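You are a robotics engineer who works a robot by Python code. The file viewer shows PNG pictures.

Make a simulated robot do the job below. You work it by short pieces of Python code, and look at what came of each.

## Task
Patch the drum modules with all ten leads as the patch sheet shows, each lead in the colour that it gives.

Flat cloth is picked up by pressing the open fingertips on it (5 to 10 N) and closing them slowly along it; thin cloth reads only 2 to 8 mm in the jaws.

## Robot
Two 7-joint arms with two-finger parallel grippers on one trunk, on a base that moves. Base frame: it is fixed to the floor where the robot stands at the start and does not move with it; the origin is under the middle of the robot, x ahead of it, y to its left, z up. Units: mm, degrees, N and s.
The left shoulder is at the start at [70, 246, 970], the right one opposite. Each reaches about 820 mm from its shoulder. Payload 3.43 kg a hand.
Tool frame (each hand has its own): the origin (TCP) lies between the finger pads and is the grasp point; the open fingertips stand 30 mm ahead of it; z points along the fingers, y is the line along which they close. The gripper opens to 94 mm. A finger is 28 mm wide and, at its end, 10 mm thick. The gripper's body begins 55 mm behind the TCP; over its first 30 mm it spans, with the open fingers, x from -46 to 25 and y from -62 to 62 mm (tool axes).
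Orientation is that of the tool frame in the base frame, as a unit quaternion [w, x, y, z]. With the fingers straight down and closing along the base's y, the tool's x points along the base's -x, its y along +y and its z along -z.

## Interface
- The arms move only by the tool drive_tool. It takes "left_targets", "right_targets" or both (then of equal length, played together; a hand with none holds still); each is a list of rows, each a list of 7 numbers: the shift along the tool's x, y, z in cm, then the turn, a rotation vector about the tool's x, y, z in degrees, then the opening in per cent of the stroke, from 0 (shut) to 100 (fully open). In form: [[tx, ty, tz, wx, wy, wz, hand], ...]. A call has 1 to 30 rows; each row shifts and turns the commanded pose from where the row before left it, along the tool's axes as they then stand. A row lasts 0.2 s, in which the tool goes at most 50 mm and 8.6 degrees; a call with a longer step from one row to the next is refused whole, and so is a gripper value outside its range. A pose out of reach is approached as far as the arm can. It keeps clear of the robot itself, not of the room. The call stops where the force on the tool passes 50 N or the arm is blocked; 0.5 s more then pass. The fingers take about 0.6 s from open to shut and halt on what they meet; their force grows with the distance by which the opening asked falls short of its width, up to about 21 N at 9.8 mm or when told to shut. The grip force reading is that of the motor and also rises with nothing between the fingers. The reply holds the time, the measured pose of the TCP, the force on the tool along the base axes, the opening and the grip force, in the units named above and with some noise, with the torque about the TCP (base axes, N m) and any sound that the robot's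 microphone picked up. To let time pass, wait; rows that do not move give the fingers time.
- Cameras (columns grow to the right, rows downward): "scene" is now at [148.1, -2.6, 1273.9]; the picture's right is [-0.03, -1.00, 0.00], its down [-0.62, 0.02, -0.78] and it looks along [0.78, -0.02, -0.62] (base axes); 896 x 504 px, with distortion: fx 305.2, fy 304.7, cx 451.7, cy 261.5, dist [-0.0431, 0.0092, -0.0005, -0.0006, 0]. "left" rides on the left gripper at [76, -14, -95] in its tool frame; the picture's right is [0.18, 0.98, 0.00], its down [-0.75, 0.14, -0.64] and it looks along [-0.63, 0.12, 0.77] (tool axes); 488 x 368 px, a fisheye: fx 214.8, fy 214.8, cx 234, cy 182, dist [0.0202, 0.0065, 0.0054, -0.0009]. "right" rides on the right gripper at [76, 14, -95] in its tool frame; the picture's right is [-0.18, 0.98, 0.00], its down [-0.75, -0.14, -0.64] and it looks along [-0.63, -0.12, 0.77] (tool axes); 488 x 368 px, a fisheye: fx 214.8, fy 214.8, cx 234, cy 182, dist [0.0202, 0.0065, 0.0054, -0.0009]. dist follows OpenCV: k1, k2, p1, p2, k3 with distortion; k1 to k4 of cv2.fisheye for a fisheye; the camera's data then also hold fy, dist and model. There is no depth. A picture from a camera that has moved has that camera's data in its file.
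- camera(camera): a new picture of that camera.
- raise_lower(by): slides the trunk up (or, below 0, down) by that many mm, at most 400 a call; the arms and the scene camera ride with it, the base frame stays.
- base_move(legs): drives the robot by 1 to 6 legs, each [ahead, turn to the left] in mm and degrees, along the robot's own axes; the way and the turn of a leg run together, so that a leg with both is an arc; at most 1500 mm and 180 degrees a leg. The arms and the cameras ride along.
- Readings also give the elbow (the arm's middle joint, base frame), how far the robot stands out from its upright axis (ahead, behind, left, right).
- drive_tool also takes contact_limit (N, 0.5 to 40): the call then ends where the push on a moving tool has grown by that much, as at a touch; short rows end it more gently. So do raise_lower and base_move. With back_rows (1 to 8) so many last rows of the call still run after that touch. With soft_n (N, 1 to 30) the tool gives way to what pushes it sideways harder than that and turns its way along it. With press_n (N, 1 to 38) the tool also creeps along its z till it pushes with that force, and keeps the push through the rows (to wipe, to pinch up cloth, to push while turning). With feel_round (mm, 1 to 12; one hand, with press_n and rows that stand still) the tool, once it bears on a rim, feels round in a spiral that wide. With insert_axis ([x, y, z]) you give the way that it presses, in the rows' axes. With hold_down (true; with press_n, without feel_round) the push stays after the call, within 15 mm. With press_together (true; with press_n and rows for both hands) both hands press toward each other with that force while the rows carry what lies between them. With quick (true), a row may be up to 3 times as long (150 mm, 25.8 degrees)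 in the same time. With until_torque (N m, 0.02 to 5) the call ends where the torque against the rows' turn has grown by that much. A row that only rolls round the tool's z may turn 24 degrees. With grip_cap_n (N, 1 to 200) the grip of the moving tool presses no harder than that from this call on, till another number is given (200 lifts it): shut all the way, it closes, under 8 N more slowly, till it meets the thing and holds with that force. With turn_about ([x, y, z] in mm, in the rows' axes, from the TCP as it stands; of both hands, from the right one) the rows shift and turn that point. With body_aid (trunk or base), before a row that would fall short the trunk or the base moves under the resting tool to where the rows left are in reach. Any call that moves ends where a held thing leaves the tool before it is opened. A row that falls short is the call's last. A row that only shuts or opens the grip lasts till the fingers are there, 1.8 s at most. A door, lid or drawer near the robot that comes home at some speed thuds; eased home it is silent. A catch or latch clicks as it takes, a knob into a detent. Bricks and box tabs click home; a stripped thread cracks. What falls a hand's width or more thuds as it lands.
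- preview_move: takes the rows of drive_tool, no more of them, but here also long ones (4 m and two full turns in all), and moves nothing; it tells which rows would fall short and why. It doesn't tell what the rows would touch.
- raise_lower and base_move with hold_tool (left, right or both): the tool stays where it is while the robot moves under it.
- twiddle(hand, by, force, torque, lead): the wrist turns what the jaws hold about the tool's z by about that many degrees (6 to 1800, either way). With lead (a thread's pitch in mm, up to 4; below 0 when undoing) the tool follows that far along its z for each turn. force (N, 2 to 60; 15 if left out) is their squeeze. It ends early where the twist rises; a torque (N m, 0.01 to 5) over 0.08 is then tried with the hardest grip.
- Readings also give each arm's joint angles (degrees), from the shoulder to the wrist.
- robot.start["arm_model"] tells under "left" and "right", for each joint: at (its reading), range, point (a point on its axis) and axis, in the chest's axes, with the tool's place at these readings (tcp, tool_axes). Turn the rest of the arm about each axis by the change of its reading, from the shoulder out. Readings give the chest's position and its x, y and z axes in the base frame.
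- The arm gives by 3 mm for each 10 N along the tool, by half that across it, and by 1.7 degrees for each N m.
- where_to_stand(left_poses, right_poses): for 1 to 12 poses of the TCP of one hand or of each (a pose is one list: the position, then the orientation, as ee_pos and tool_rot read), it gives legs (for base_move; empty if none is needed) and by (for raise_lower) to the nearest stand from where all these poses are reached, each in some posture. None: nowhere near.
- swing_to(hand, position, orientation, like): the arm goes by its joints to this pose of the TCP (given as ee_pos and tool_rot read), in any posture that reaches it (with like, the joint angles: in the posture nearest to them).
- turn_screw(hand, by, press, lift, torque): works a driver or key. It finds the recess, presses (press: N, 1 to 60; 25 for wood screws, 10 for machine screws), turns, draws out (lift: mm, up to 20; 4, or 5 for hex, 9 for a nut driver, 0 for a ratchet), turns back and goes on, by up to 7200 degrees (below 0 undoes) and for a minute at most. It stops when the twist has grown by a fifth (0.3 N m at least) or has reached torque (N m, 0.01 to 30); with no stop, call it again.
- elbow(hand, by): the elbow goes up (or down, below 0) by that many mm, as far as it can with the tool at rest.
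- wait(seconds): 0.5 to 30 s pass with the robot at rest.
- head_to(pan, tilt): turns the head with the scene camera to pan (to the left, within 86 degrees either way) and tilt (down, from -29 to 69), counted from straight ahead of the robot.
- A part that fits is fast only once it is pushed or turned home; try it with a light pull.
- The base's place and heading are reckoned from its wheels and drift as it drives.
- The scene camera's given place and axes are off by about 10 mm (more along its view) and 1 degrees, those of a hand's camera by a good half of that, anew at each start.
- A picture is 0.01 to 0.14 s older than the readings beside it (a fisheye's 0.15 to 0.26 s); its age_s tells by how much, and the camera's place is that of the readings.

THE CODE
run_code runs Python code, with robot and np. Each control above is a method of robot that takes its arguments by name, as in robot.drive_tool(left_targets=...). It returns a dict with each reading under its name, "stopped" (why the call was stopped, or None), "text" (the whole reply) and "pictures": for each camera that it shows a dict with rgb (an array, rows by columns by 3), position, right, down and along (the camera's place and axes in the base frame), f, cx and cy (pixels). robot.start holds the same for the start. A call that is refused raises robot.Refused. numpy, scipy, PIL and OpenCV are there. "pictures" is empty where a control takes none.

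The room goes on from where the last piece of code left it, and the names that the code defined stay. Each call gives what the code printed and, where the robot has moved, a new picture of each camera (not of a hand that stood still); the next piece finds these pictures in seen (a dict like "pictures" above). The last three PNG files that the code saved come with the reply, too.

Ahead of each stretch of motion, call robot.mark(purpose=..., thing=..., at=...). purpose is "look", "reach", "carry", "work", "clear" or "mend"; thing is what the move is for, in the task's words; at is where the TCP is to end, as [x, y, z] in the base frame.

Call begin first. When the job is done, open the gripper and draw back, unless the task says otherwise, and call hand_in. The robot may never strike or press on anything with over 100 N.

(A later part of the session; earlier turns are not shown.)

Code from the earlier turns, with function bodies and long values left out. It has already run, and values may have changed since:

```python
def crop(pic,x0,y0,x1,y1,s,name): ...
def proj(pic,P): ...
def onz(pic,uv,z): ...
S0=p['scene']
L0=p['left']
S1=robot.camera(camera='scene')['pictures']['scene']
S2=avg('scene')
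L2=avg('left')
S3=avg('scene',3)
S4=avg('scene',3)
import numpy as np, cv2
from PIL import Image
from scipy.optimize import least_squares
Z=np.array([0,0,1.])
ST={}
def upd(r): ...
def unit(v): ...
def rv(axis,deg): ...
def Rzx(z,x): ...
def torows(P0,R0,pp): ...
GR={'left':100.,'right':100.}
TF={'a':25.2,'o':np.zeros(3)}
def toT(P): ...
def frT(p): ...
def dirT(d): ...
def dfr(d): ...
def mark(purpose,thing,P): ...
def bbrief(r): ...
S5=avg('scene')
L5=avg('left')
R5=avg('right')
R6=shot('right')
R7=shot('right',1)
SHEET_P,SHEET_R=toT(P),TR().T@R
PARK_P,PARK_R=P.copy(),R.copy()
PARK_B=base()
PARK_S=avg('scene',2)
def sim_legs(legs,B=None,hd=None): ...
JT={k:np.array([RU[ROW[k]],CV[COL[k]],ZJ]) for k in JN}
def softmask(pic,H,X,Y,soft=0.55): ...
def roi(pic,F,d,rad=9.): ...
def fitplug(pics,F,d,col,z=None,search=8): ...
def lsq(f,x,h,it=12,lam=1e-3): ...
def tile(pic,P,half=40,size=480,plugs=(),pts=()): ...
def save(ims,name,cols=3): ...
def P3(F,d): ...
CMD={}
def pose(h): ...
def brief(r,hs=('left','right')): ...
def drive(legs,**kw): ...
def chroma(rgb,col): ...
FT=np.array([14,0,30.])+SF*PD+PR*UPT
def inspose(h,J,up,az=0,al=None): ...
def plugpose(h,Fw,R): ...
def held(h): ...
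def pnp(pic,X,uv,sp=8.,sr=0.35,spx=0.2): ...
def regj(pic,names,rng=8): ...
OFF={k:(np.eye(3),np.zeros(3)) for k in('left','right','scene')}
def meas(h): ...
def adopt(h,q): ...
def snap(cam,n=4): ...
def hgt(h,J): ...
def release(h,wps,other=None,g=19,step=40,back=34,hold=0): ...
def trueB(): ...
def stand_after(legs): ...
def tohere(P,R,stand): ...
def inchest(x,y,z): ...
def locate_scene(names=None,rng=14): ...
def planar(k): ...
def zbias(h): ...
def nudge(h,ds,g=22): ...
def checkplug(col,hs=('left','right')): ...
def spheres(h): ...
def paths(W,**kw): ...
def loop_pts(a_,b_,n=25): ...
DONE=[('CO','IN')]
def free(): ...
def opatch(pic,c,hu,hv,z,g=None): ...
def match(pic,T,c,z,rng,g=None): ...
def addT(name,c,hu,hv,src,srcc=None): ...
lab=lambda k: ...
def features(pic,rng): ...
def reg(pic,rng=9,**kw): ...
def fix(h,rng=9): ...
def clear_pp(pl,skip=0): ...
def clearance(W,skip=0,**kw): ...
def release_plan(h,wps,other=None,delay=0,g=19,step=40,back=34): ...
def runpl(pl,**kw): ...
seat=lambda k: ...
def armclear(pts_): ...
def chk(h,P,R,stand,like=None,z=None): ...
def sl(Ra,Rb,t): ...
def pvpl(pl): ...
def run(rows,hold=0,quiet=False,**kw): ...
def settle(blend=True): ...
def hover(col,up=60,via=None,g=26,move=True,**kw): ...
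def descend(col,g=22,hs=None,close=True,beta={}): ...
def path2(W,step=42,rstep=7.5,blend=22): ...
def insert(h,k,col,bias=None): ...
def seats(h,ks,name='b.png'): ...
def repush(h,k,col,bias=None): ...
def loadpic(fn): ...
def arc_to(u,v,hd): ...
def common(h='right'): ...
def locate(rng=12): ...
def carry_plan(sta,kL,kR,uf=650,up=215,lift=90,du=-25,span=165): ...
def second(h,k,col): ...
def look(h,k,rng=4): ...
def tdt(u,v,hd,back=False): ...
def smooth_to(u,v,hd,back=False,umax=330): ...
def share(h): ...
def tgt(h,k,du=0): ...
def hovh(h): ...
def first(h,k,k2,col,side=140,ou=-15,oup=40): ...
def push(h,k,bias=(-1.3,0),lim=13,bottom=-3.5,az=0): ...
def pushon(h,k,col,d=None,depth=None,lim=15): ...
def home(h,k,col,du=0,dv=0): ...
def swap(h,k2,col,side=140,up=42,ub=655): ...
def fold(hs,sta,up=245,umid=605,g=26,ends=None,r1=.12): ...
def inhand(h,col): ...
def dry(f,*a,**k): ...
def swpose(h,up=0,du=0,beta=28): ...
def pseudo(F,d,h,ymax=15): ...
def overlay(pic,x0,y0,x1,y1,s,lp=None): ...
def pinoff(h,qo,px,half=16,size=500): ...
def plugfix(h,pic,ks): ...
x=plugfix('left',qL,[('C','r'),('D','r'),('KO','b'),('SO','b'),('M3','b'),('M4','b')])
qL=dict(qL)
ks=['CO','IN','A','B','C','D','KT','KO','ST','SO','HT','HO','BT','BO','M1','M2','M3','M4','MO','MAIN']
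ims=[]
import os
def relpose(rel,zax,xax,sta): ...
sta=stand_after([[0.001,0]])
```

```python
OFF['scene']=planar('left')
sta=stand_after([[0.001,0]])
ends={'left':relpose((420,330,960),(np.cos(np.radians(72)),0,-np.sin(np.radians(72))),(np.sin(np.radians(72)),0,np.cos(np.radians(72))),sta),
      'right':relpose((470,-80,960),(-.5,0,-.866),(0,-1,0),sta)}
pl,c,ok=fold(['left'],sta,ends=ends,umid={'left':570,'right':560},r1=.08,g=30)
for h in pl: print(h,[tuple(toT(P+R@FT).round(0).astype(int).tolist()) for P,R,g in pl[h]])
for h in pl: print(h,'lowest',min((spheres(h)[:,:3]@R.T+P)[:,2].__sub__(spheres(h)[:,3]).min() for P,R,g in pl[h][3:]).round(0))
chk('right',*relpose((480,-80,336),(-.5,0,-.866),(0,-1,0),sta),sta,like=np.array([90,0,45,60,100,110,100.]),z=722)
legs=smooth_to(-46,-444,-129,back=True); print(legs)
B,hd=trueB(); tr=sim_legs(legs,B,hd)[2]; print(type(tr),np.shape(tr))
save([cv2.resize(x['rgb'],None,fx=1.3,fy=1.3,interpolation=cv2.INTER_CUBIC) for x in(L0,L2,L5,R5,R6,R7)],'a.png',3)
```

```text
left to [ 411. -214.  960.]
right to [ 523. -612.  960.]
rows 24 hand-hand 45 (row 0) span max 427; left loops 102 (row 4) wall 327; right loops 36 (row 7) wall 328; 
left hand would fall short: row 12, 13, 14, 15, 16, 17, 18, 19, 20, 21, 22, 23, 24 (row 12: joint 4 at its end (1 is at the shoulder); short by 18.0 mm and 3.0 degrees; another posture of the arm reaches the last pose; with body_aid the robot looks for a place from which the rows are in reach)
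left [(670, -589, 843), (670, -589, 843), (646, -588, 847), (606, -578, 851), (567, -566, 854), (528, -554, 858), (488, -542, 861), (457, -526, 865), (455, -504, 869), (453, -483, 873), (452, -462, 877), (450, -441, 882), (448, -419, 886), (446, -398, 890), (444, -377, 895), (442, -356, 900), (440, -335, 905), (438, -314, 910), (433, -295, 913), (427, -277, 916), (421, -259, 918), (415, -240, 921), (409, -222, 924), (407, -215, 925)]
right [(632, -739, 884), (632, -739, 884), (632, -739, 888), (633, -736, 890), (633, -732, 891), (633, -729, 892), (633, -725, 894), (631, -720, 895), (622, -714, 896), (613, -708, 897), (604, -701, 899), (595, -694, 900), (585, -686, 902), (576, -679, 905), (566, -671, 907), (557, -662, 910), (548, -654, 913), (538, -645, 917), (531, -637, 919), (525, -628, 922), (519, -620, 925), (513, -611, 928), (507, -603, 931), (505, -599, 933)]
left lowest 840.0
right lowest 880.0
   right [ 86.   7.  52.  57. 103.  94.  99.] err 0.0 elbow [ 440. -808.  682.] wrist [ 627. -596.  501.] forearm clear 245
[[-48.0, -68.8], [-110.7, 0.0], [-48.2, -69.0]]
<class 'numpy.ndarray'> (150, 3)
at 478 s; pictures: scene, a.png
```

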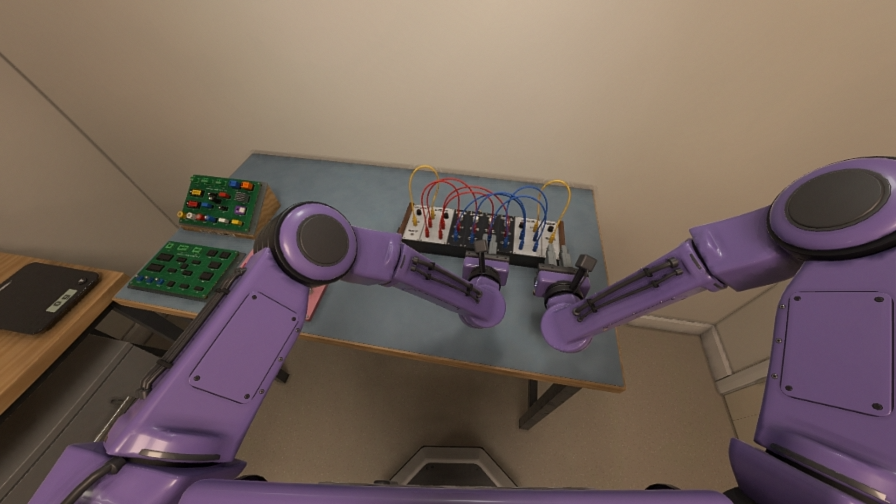

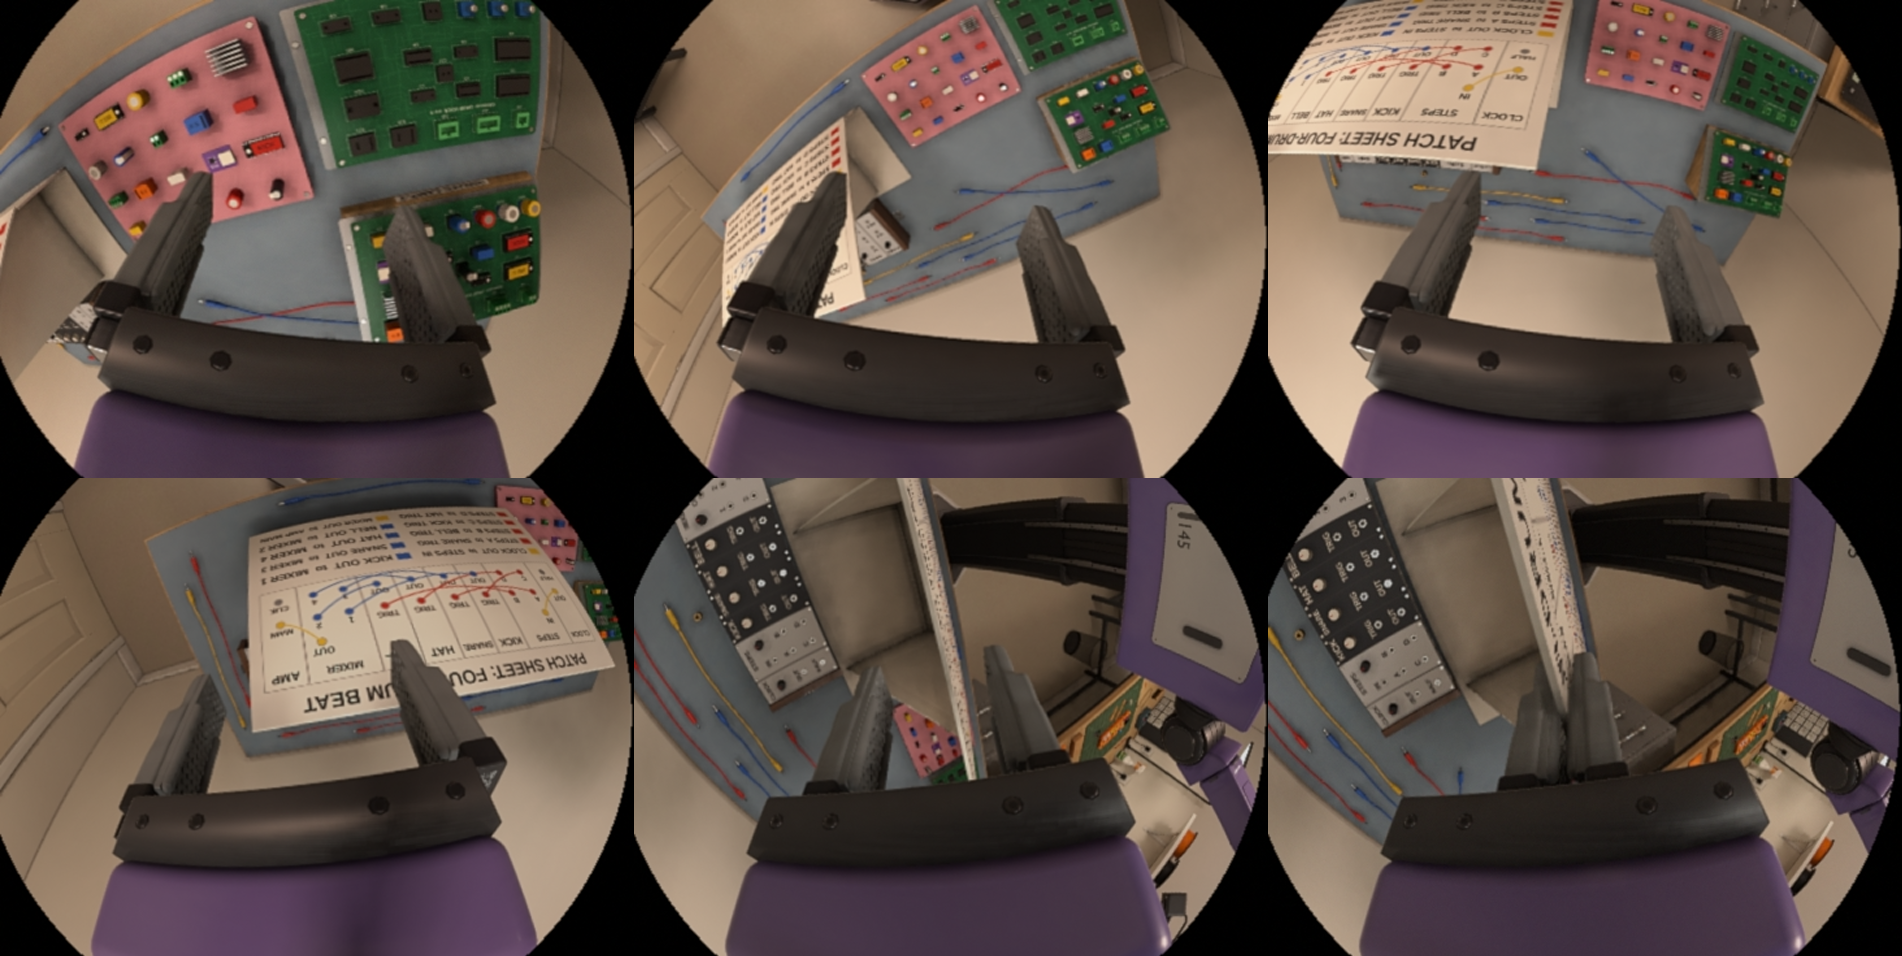

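```python
W={}; sv=dict(CMD),dict(GR); pre={}
P,R=pose('left'); P1=P+1.5*Z; f=unit([R[0,2],R[1,2],0]); Pe,Re=ends['left']
W['left']=[(P1-28*unit(f-.15*Z),R,19),(frT([585,-555,900]),sl(R,Re,.12),19),(frT([530,-350,940]),sl(R,Re,.7),24),(Pe,Re,30)]
pre['left']=[(P1,R,0),(P1,R,19)]; sv[0]['left']=(P,R); CMD['left']=(P1,R); GR['left']=19
P,R=pose('right'); Pe,Re=ends['right']; sv[0]['right']=(P,R)
W['right']=[(P+dfr([-4,0,2]),sl(R,Re,.02),19),(frT([585,-728,918]),sl(R,Re,.15),22),(frT([545,-655,945]),sl(R,Re,.7),34),(Pe,Re,45)]
pre['right']=[(P,R,GR['right'])]*2
pl=path2(W,blend=14); CMD.update(sv[0]); GR.update(sv[1]); pl={k:pre[k]+pl[k] for k in pl}; c=clear_pp(pl,4); ok=pvpl(pl)
for h in pl: print(h,'lowest',min((spheres(h)[:,:3]@R.T+P)[:,2].__sub__(spheres(h)[:,3]).min() for P,R,g in pl[h][3:]).round(0))
assert ok and c['hh']>12 and c['left']>10 and c['right']>10
mark("clear","blue lead",ends['left'][0])
r=runpl(pl); common('left')
S=snap('scene',8); crop(S,370,150,600,280,6,'a.png'); print(ST['stands out'])
```

```text
rows 20 hand-hand 31 (row 4) span max 427; left loops 55 (row 4) wall 327; right loops 55 (row 19) wall 328; 
every row is in reach
left lowest 855.0
right lowest 889.0
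left T [ 411.4 -214.4  960. ] err [-0.5  1.2 -1.7] F [ 0.2  1.  -0.2] w 27.7 gf 0.1 q [171, 90, 14, 132, 51, 96, 14]
right T [ 523.2 -612.   960. ] err [0.1 0.4 1.3] F [ 0.8 -0.   0.2] w 41.6 gf 0.0 q [102, 21, 73, 76, 85, 124, 99]
[631.0, 272.0, 603.0, 399.0]
at 483 s; pictures: scene, right, left, a.png
```

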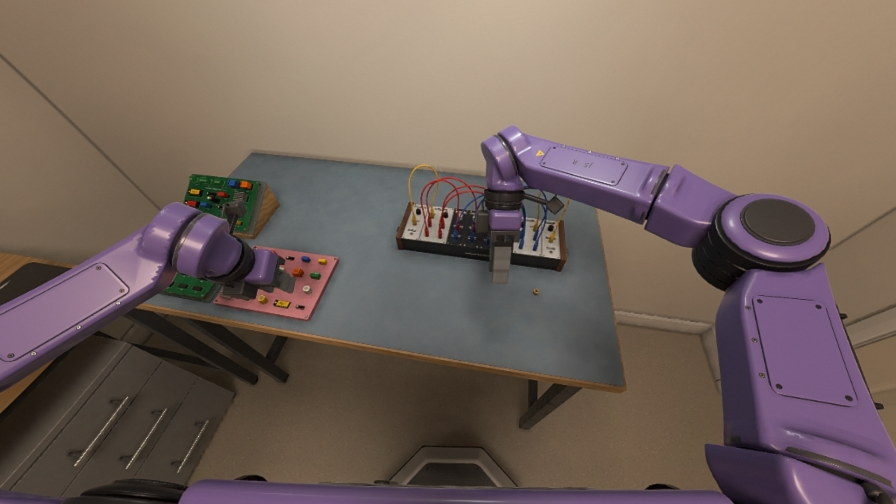

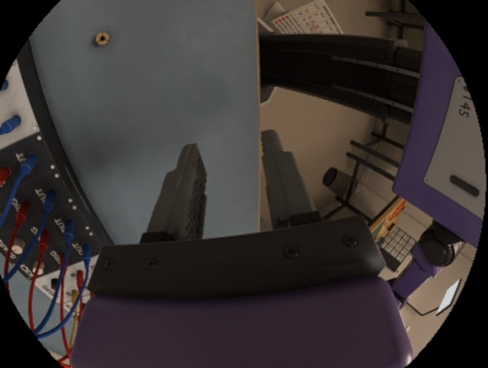

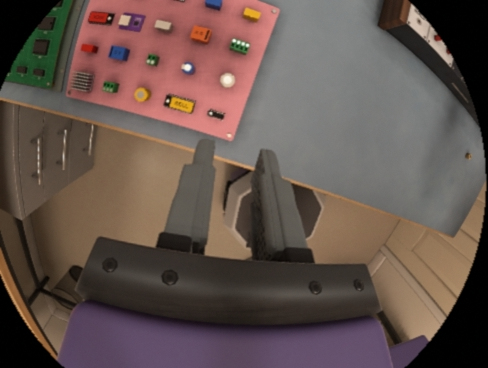

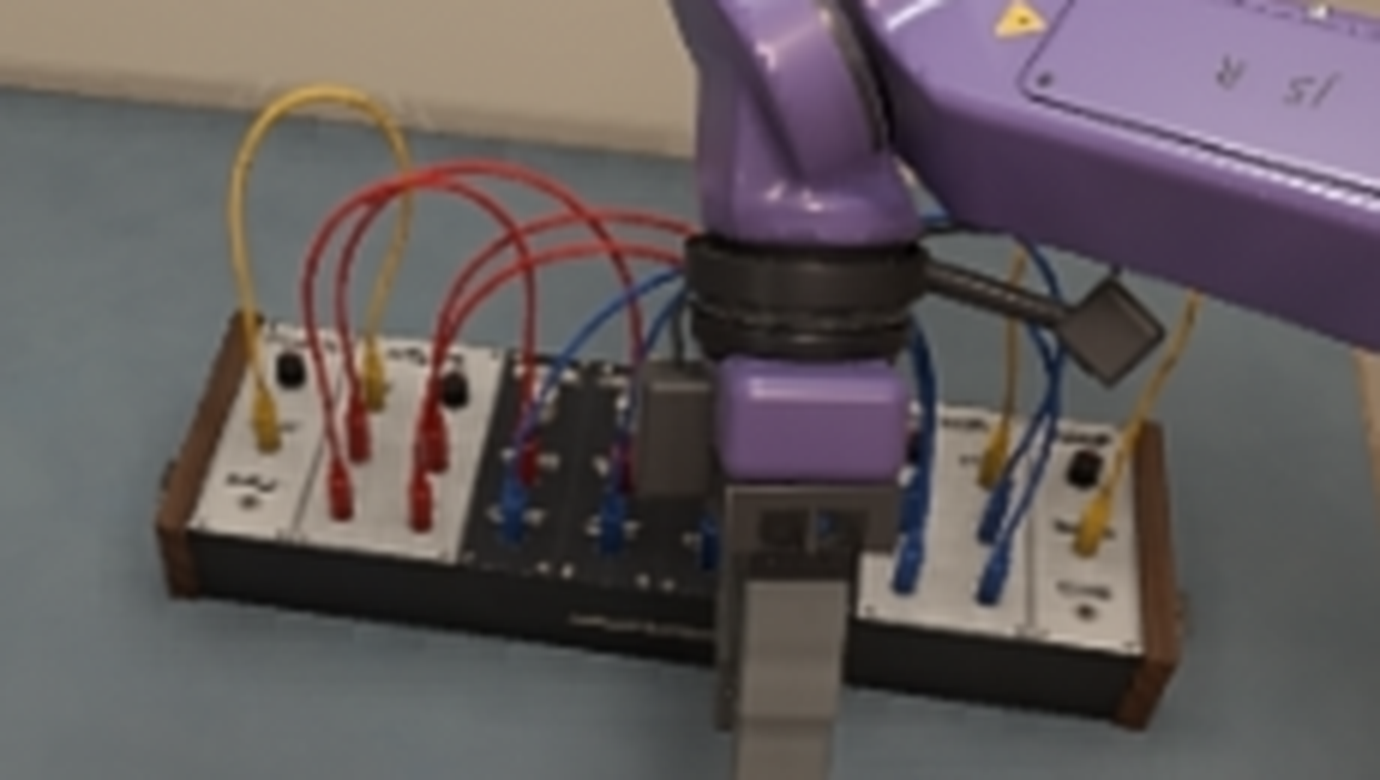

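```python
pr=snap('right',8)
def sheetpts(P,R):
    # corners of the sheet's face from the grasp pose (tool x along the top edge, z down the face)
    return np.array([P+R@np.array([x,0,z]) for x,z in((-210,-12),(210,-12),(210,330),(-210,330))])
im=cv2.resize(PARK_S['rgb'],None,fx=2,fy=2,interpolation=cv2.INTER_CUBIC)
for p_ in proj(PARK_S,sheetpts(PARK_P,PARK_R)): cv2.drawMarker(im,(int(p_[0]*2+1),int(p_[1]*2+1)),(0,255,0),0,14,1)
Image.fromarray(im[500:900,600:1250]).save('b.png')
im=cv2.resize(pr['rgb'][0:120,220:420],None,fx=6,fy=6,interpolation=cv2.INTER_CUBIC)
uv=proj(pr,sheetpts(PARK_P,PARK_R)); print(uv, toT(sheetpts(PARK_P,PARK_R)).round(0))
for p_ in uv: cv2.drawMarker(im,(int((p_[0]-220+.5)*6),int((p_[1]+.5)*6)),(0,255,0),0,20,2)
Image.fromarray(im).save('a.png'); print(ST['left_elbow'], toT(np.array(ST['left_elbow'])))
```

```text
[[320.34  -7.56]
 [354.79  50.59]
 [304.44  66.  ]
 [262.87  21.48]] [[-299. -954.  348.]
 [-627. -692.  345.]
 [-517. -559.   49.]
 [-190. -821.   53.]]
[84.1, -22.2, 1118.8] [  66.28  -56.32 1118.8 ]
at 483 s; pictures: b.png, a.png
```

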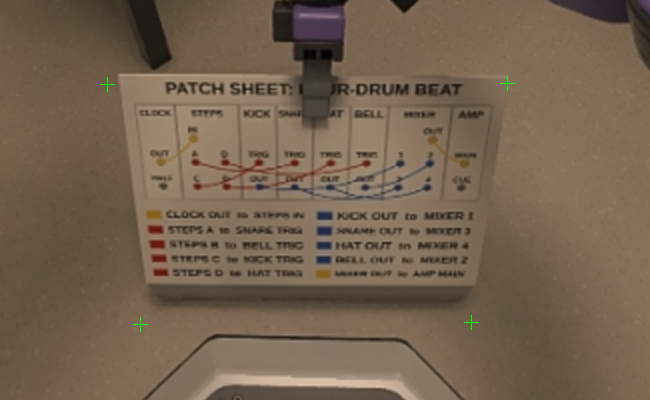

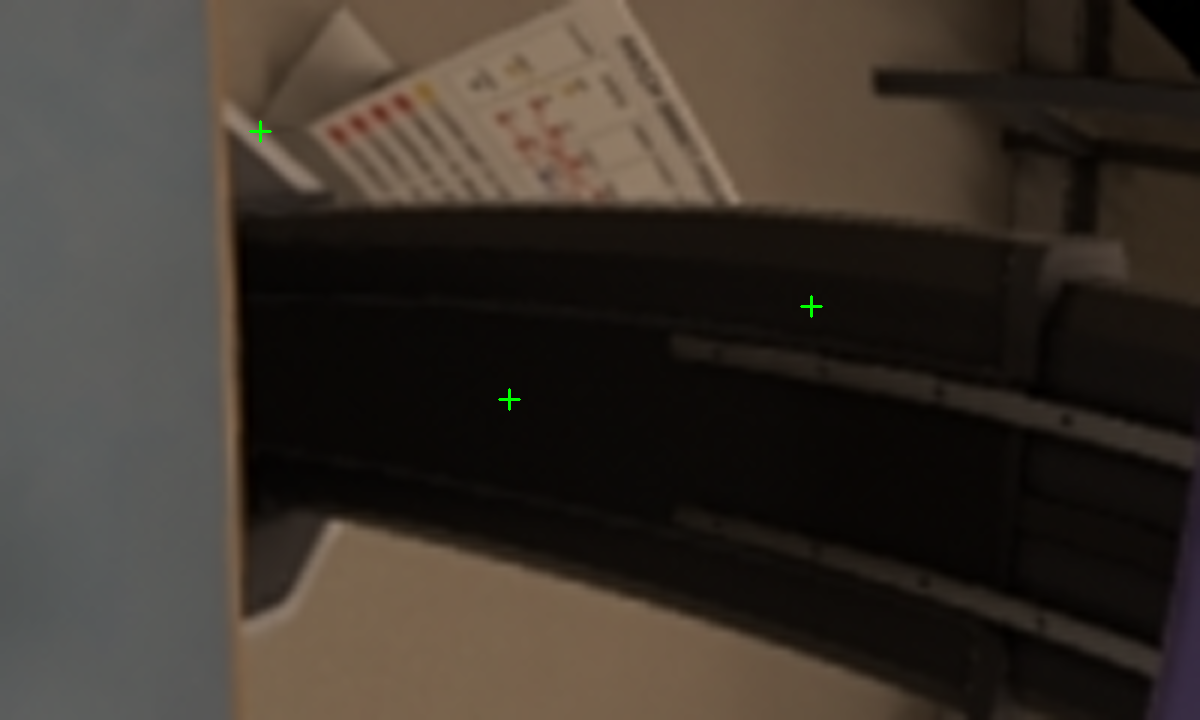

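```python
mark("reach","patch sheet",PARK_P)
r=upd(robot.elbow(hand='left',by=-230)); CMD.pop('left',None); print(r['stopped'],ST['stands out'],toT(np.array(ST['left_elbow'])).round(0),np.round(ST['left_joint angles']))
B0,h0=trueB(); B0[2]=0; tg=frT([-40,-440,0])
mk=lambda x:[[0,x[0]],[x[1],0],[-abs(x[2])*np.pi/180*40,x[2]]]
x=least_squares(lambda x:(lambda B,h_,_:np.r_[(B-tg)[:2],8*(h_-TF['a']+129)])(*sim_legs(mk(x),B0,h0)),[-66,-150,-72]).x
legs=np.round(mk(x),1).tolist(); print(legs); tr=toT(sim_legs(legs,B0,h0)[2]*[1,1,0]); print(np.linalg.norm(tr[:,:2]-[-205,-848],axis=1).min())
```

```text
None [631.0, 272.0, 603.0, 399.0] [  65.  -59. 1121.] [171.  90.  14. 132.  51.  96.  14.]
[[0.0, -61.6], [-144.5, 0.0], [-53.2, -76.2]]
350.048422367815
at 484 s; pictures: scene
```

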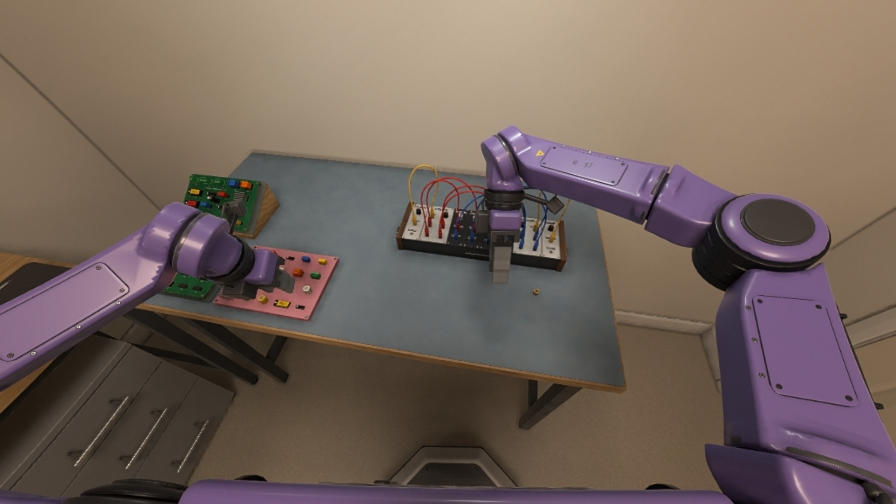

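```python
print(r['text'][:300])
tg=frT([-48,-455,0])
x=least_squares(lambda x:(lambda B,h_,_:np.r_[(B-tg)[:2],8*(h_-TF['a']+132)])(*sim_legs(mk(x),B0,h0)),[-66,-150,-72]).x
legs=np.round(mk(x),1).tolist(); print(legs); tr=toT(sim_legs(legs,B0,h0)[2]*[1,1,0]); print(np.linalg.norm(tr[:,:2]-[-205,-848],axis=1).min())
mark("reach","patch sheet",PARK_P)
r=drive(legs); print(r['stopped']); settle()
SP=snap('scene',6); im=cv2.resize(SP['rgb'],None,fx=2,fy=2,interpolation=cv2.INTER_CUBIC)
for p_ in proj(SP,sheetpts(PARK_P,PARK_R)): cv2.drawMarker(im,(int(p_[0]*2+1),int(p_[1]*2+1)),(0,255,0),0,14,1)
Image.fromarray(im).save('a.png')
```

```text
clock: 483.7
left_ee_pos: [468.2, -12.5, 961.3]
left_tool_rot: [-0.045, 0.945, 0.285, 0.151]
left_force: [0.4, 0.3, 0.0]
left_wrist_torque: [-0.02, -0.01, 0.0]
left_width: 27.7
left_finger_force: 0.1
left_joint angles: [170.7, 90.2, 13.6, 132.5, 51.4, 95.9, 14.3]
left_elbow: [84.3, -25.3, 1120.6]
le
[[0.0, -54.2], [-132.9, 0.0], [-60.4, -86.6]]
350.0358422398347
base T [ -46.9 -456.1    0. ] hd -131.4 chest z 1119.8 out [631.0, 272.0, 604.0, 399.0]
left T [  -72.  -1000.5   961.7] err [] F [ 1.3 -0.7  0.3] w 27.7 gf 0.1 q [171, 91, 14, 132, 51, 96, 14]
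right T [-418.1 -771.6  963.1] err [] F [ 0.1  0.4 -0.3] w 41.6 gf 0.0 q [102, 21, 73, 76, 85, 124, 99]
None
at 492 s; pictures: scene, right, left, a.png
```

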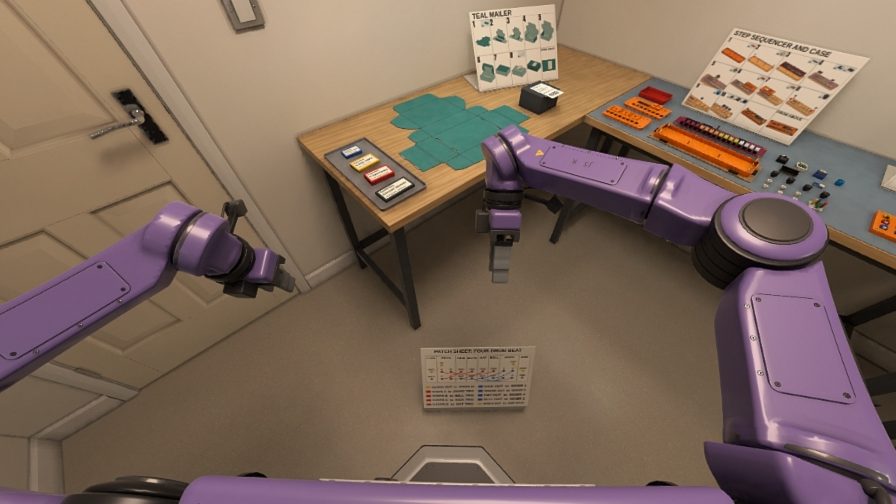

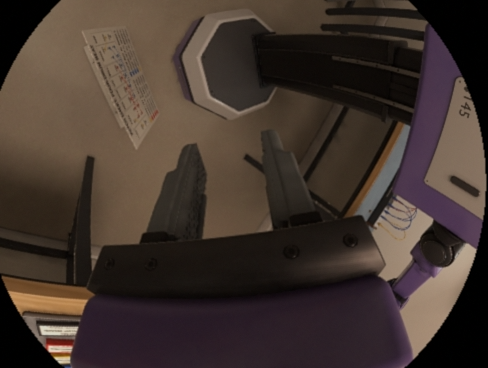

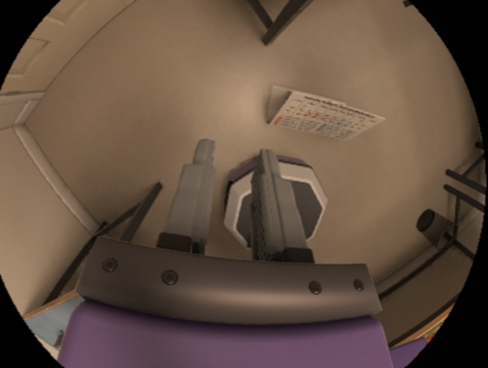

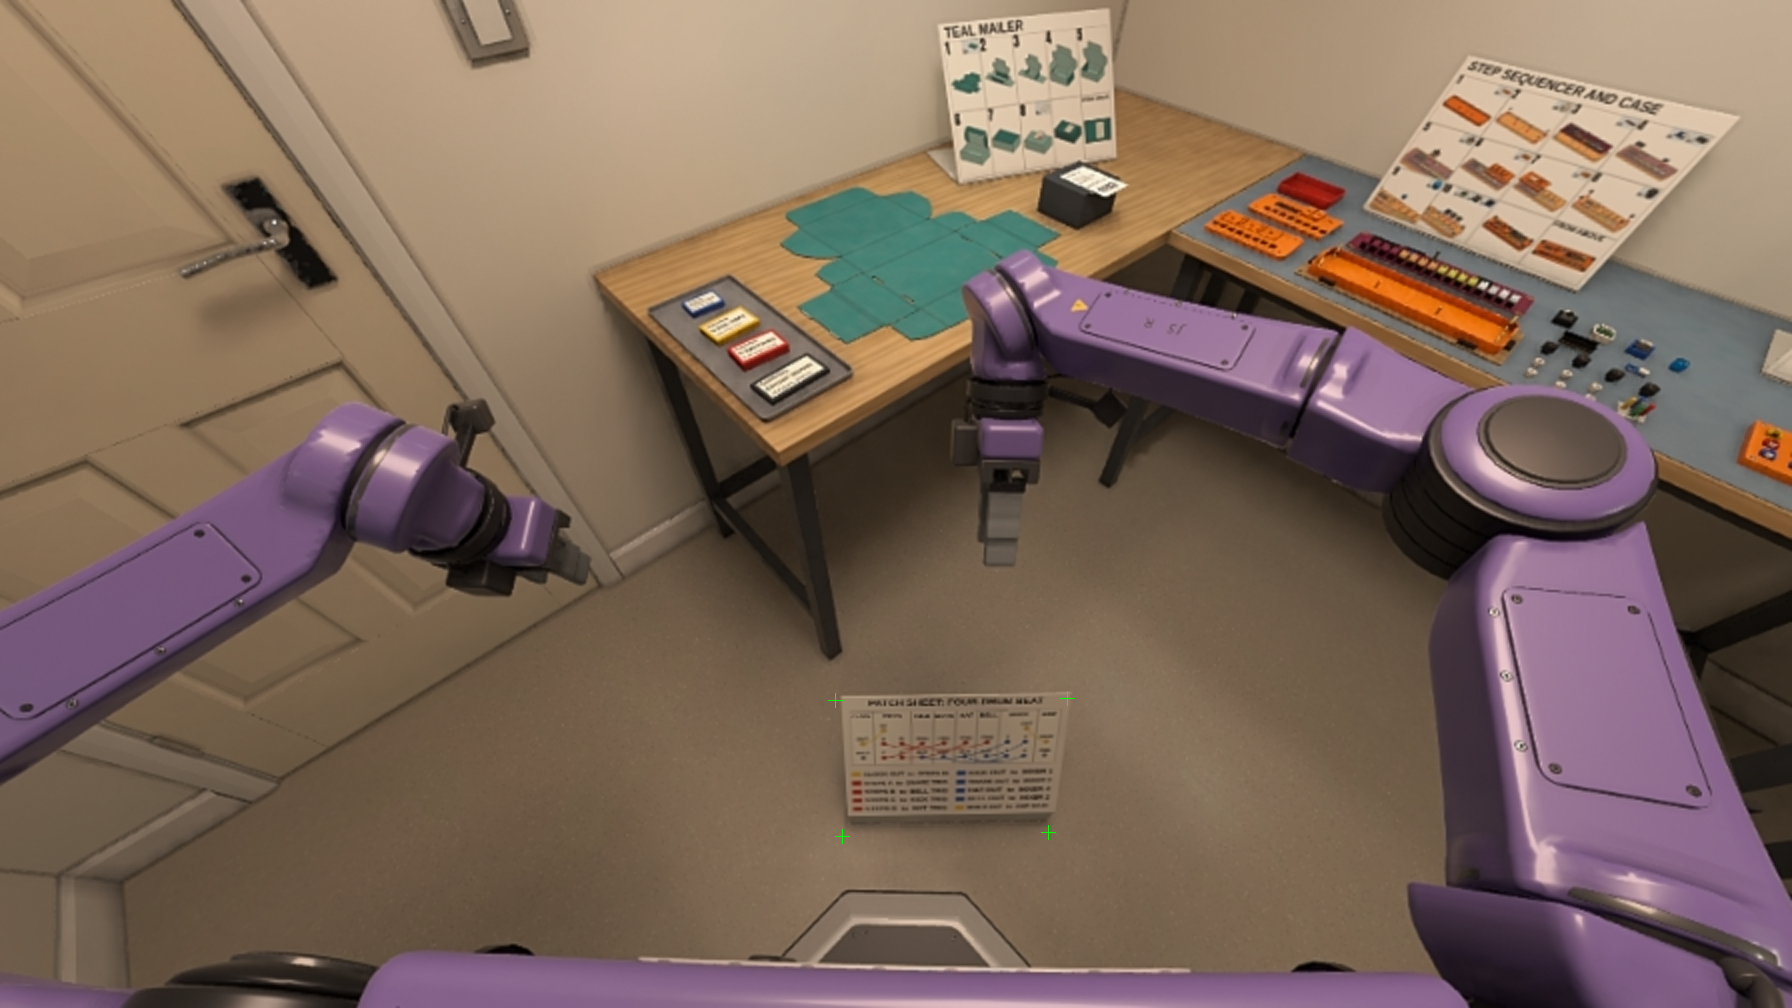

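```python
print('desk edges',toT(onz(SP,np.array([[1165,237],[1785,512],[778,456],[592,276]])/2.-.25,800)).round(0))
def topcorners(pic,guess):
    g=cv2.cvtColor(pic['rgb'],cv2.COLOR_RGB2GRAY).astype(np.float32); c=np.array(guess,np.float32).reshape(-1,1,2)
    return cv2.cornerSubPix(g,c,(3,3),(-1,-1),(3,40,.01)).reshape(-1,2)
c1=topcorners(SP,[(420.5,348),(534.5,345.5)]); c0=topcorners(PARK_S,[(359.5,286.5),(554,287.5)]); print(c0,c1)
A1=onz(SP,c1,347.); A0=onz(PARK_S,c0,347.); print(toT(A0).round(1),toT(A1).round(1),np.linalg.norm(A1[1]-A1[0]),np.linalg.norm(A0[1]-A0[0]))
print('top centre',toT(A0.mean(0)).round(1),toT(A1.mean(0)).round(1),'old grasp top',toT(PARK_P-12*PARK_R[:,2]).round(1))
e=unit(A1[1]-A1[0]); print(np.degrees(np.arctan2(e[1],e[0])),np.degrees(np.arctan2(PARK_R[1,0],PARK_R[0,0])))
print(toT(np.array(ST['right_elbow'])).round(0),toT(np.array(ST['left_elbow'])).round(0))
# where the sheet was on the table, from the first pictures
for nm in('S5',):
    pic=globals()[nm]; cc_=topcorners(pic,[(336.5,243.5),(576.5,242.5)]); print(nm,cc_,toT(onz(pic,cc_,1147.)).round(1))
```

```text
desk edges [[-1305. -1151.   800.]
 [-1374.  -174.   800.]
 [ -370. -1122.   800.]
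 [ -349. -1738.   800.]]
[[358.6  286.35]
 [554.49 288.24]] [[420.03 347.38]
 [535.41 345.38]]
[[-314.7 -959.4  347. ]
 [-633.4 -694.6  347. ]] [[-312.5 -956.4  347. ]
 [-642.3 -694.5  347. ]] 421.1935022379017 414.31107914946864
top centre [-474. -827.  347.] [-477.4 -825.5  347. ] old grasp top [-463.  -822.8  346.6]
167.11957637635774 166.89254977085483
[-518. -502. 1169.] [ 290. -882. 1120.]
S5 [[335.84 242.8 ]
 [576.53 241.96]] [[ 611.8 -278.  1147. ]
 [ 604.  -689.5 1147. ]]
at 492 s; pictures: none, as the robot has not moved
```

```python
GP=PARK_P+dfr([-3,1.5,0]); GRt=PARK_R.copy()
mark("reach","patch sheet",GP)
r=drive([[62,0]]); assert not r.get('stopped'); print(toT(np.array(ST['left_elbow'])).round(0))
r=upd(robot.raise_lower(by=-400)); CMD.clear(); bbrief(r); assert not r.get('stopped')
W={'right':[(GP-110*GRt[:,2],GRt,45),(GP-62*GRt[:,2],GRt,45)]}; pl=path2(W); assert pvpl(pl)
r=runpl(pl); settle(); pr=snap('right',6)
def sheetline(P,R,y=0): return np.array([P+R@np.array([x,y,-12]) for x in(-200,-100,-50,0,50,100)])
im=cv2.resize(pr['rgb'],None,fx=3,fy=3,interpolation=cv2.INTER_CUBIC)
for y in(-3.5,3.5):
    for p_ in proj(pr,sheetline(GP,GRt,y)): cv2.drawMarker(im,(int((p_[0]+.5)*3),int((p_[1]+.5)*3)),(0,255,0),0,8,1)
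Image.fromarray(im).save('a.png')
```

```text
base T [ -90.4 -504.7    0. ] hd -131.3 chest z 1119.7 out [634.0, 272.0, 604.0, 399.0]
left T [ -112.8 -1048.    959.9] err [] F [-0.  -0.1  0.5] w 27.7 gf 0.0 q [171, 90, 14, 132, 51, 96, 14]
right T [-458.2 -819.3  961.2] err [] F [-0.6  0.3  0.1] w 41.6 gf 0.0 q [102, 21, 73, 76, 85, 124, 99]
[ 249. -931. 1124.]
base T [ -90.3 -504.5    0. ] hd -131.3 chest z 719.2 out [630.0, 272.0, 603.0, 399.0]
left T [ -111.3 -1046.6   561.8] err [] F [ 0.   0.5 -0.3] w 27.7 gf 0.0 q [171, 90, 14, 132, 51, 96, 14]
right T [-457.1 -816.5  563.4] err [] F [-0.6  0.3  0.2] w 41.6 gf 0.1 q [102, 21, 73, 76, 85, 124, 99]
every row is in reach
right T [-482.  -840.7  389.8] err [-1.4 -3.1 -0.5] F [ 0.1 -0.6 -0.1] w 41.6 gf 0.1 q [83, 9, 68, 52, 82, 112, 90]
at 501 s; pictures: scene, right, left, a.png
```

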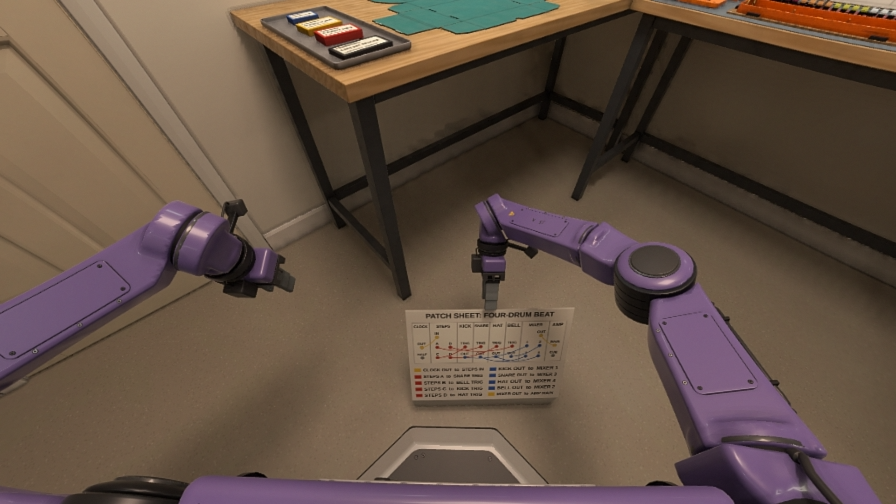

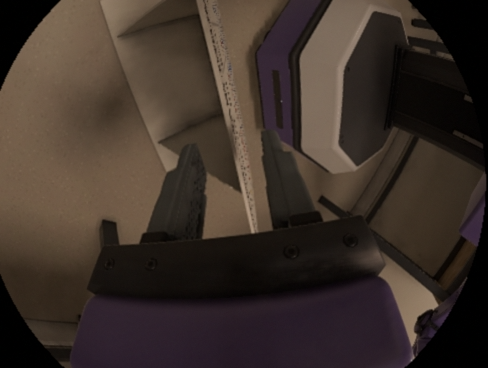

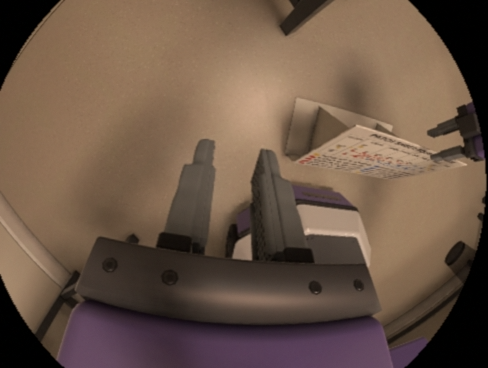

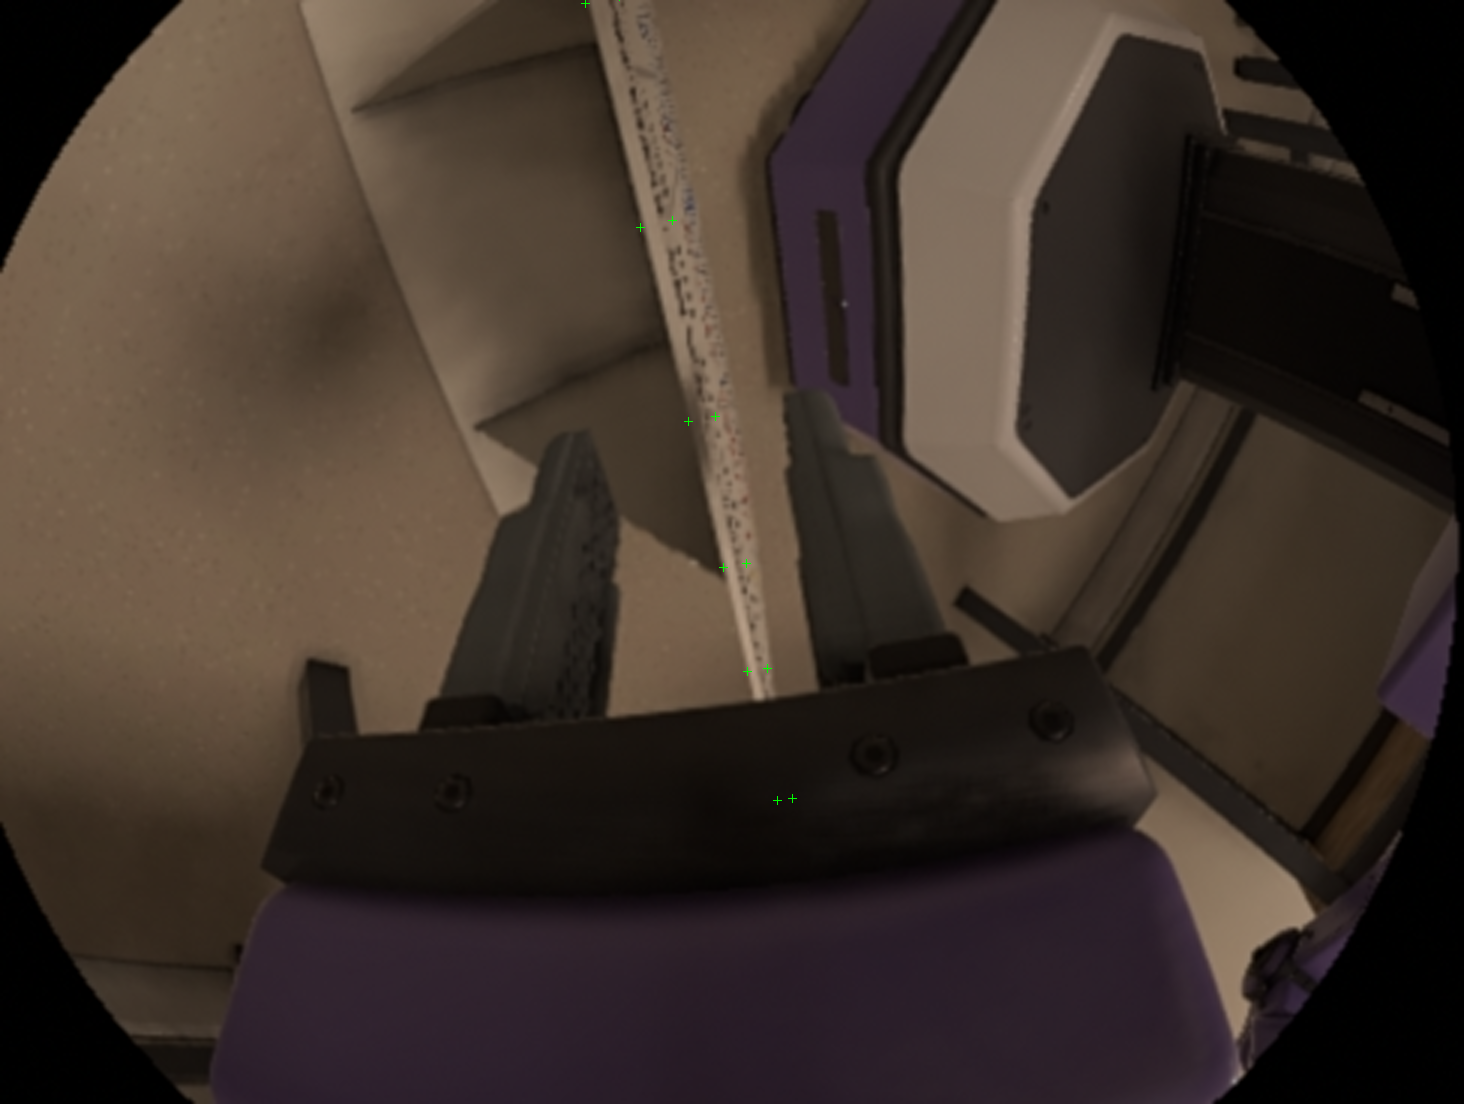

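```python
mark("reach","patch sheet",GP)
P,R=pose('right')
r=run({'right':torows(P,R,[(GP-x*GRt[:,2],GRt,g) for x,g in((48,40),(28,32),(10,26),(0,24))])})
r=run({'right':[[0,0,0,0,0,0,0]]},hold=2); print(ST['right_width'],ST['right_force'],ST['right_wrist_torque'])
pr=snap('right',4); save([cv2.resize(pr['rgb'],None,fx=2,fy=2),cv2.resize(R7['rgb'],None,fx=2,fy=2)],'a.png')
```

```text
right T [-462.2 -816.7  336.2] err [0.6 0.2 0.5] F [ 0.5 -0.4 -0.3] w 23.1 gf 0.0 q [78, 13, 69, 59, 81, 104, 98]
right T [-462.2 -816.7  336.2] err [ 0.3  0.2 -0.4] F [-0.2 -0.2 -0.4] w 7.4 gf 21.1 q [78, 13, 69, 59, 81, 103, 98]
7.4 [-0.1, -0.3, -0.4] [-0.14, 0.07, 0.01]
at 503 s; pictures: scene, right, a.png
```

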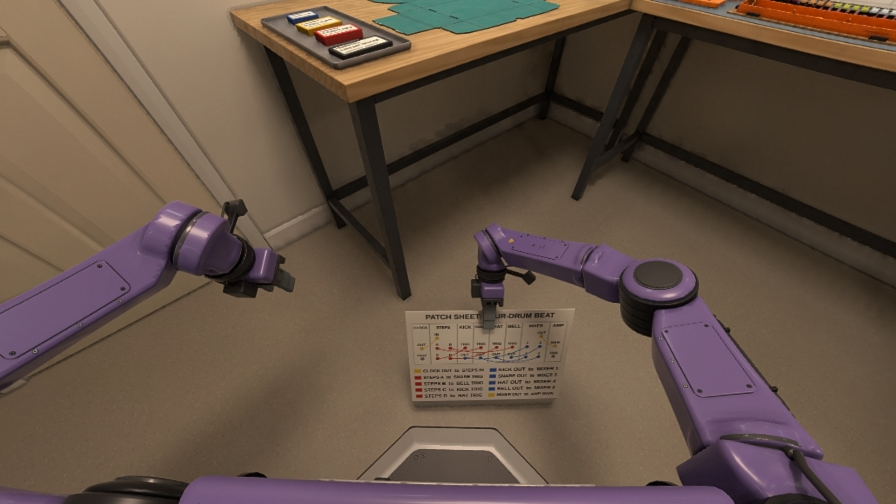

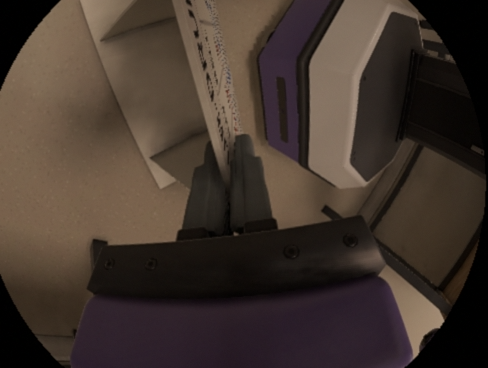

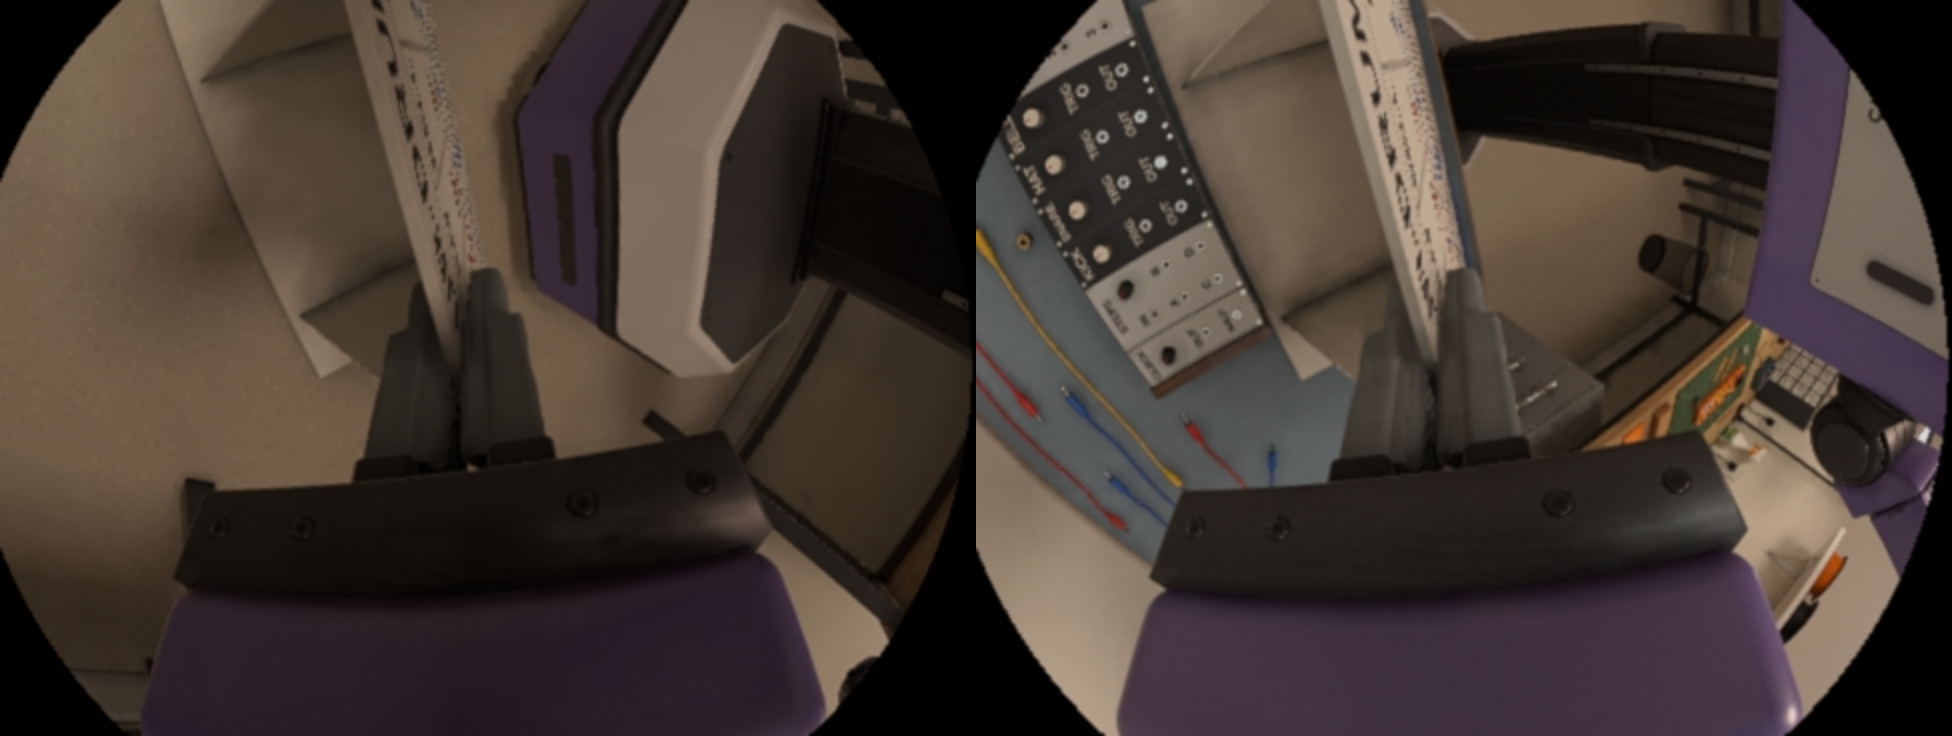

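```python
P,R=pose('right')
PL_=onz(pr,np.array([[160.,188.],[81.,1.],[151,158],[102,40]]),3.); print('plate rear edge, rel. to TCP (behind, right):',[(round(float((p_-P)@unit(-R[:,2]*[1,1,0])),1),round(float((p_-P)@R[:,0]),1)) for p_ in PL_])
HOLD0=pr
B,hd=trueB(); ah=rv(Z,hd)@[1,0,0]; print('rel',(rv(Z,hd).T@(P-B)).round(0))
dest=frT([584,-466,1136.6]); mark("carry","patch sheet",dest)
W={'right':[(P+120*Z,R,0),(P+440*Z-22*ah,R,0)]}; pl=path2(W,step=36); assert pvpl(pl)
r=runpl(pl); assert not r.get('stopped')
r=upd(robot.raise_lower(by=400)); CMD.clear(); bbrief(r); settle(); print(ST['right_force'],ST['right_wrist_torque'],ST['right_width'])
pr=snap('right',4); save([cv2.resize(pr['rgb'],None,fx=2,fy=2),cv2.resize(HOLD0['rgb'],None,fx=2,fy=2)],'a.png')
```

```text
plate rear edge, rel. to TCP (behind, right): [(45.3, -201.4), (51.4, 210.5), (34.1, -122.7), (37.8, 130.1)]
rel [473. -83. 336.]
every row is in reach
right T [-447.9 -799.9  776.2] err [-0.9  0.2 -0.2] F [ 0.4  0.9 -2.8] w 7.4 gf 20.9 q [131, 15, 63, 67, 87, 155, 71]
base T [ -90.3 -504.5    0. ] hd -131.3 chest z 1119.9 out [608.0, 272.0, 603.0, 374.0]
left T [ -111.7 -1047.3   960.5] err [] F [ 0.3  0.5 -0.1] w 27.7 gf 0.1 q [170, 90, 14, 132, 51, 96, 14]
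right T [-450.1 -799.6 1175.8] err [] F [-0.1 -0.  -3.1] w 7.4 gf 21.2 q [131, 15, 62, 66, 88, 155, 71]
[0.2, 1.0, -3.1] [-0.23, 0.03, -0.04] 7.4
at 512 s; pictures: scene, right, left, a.png
```

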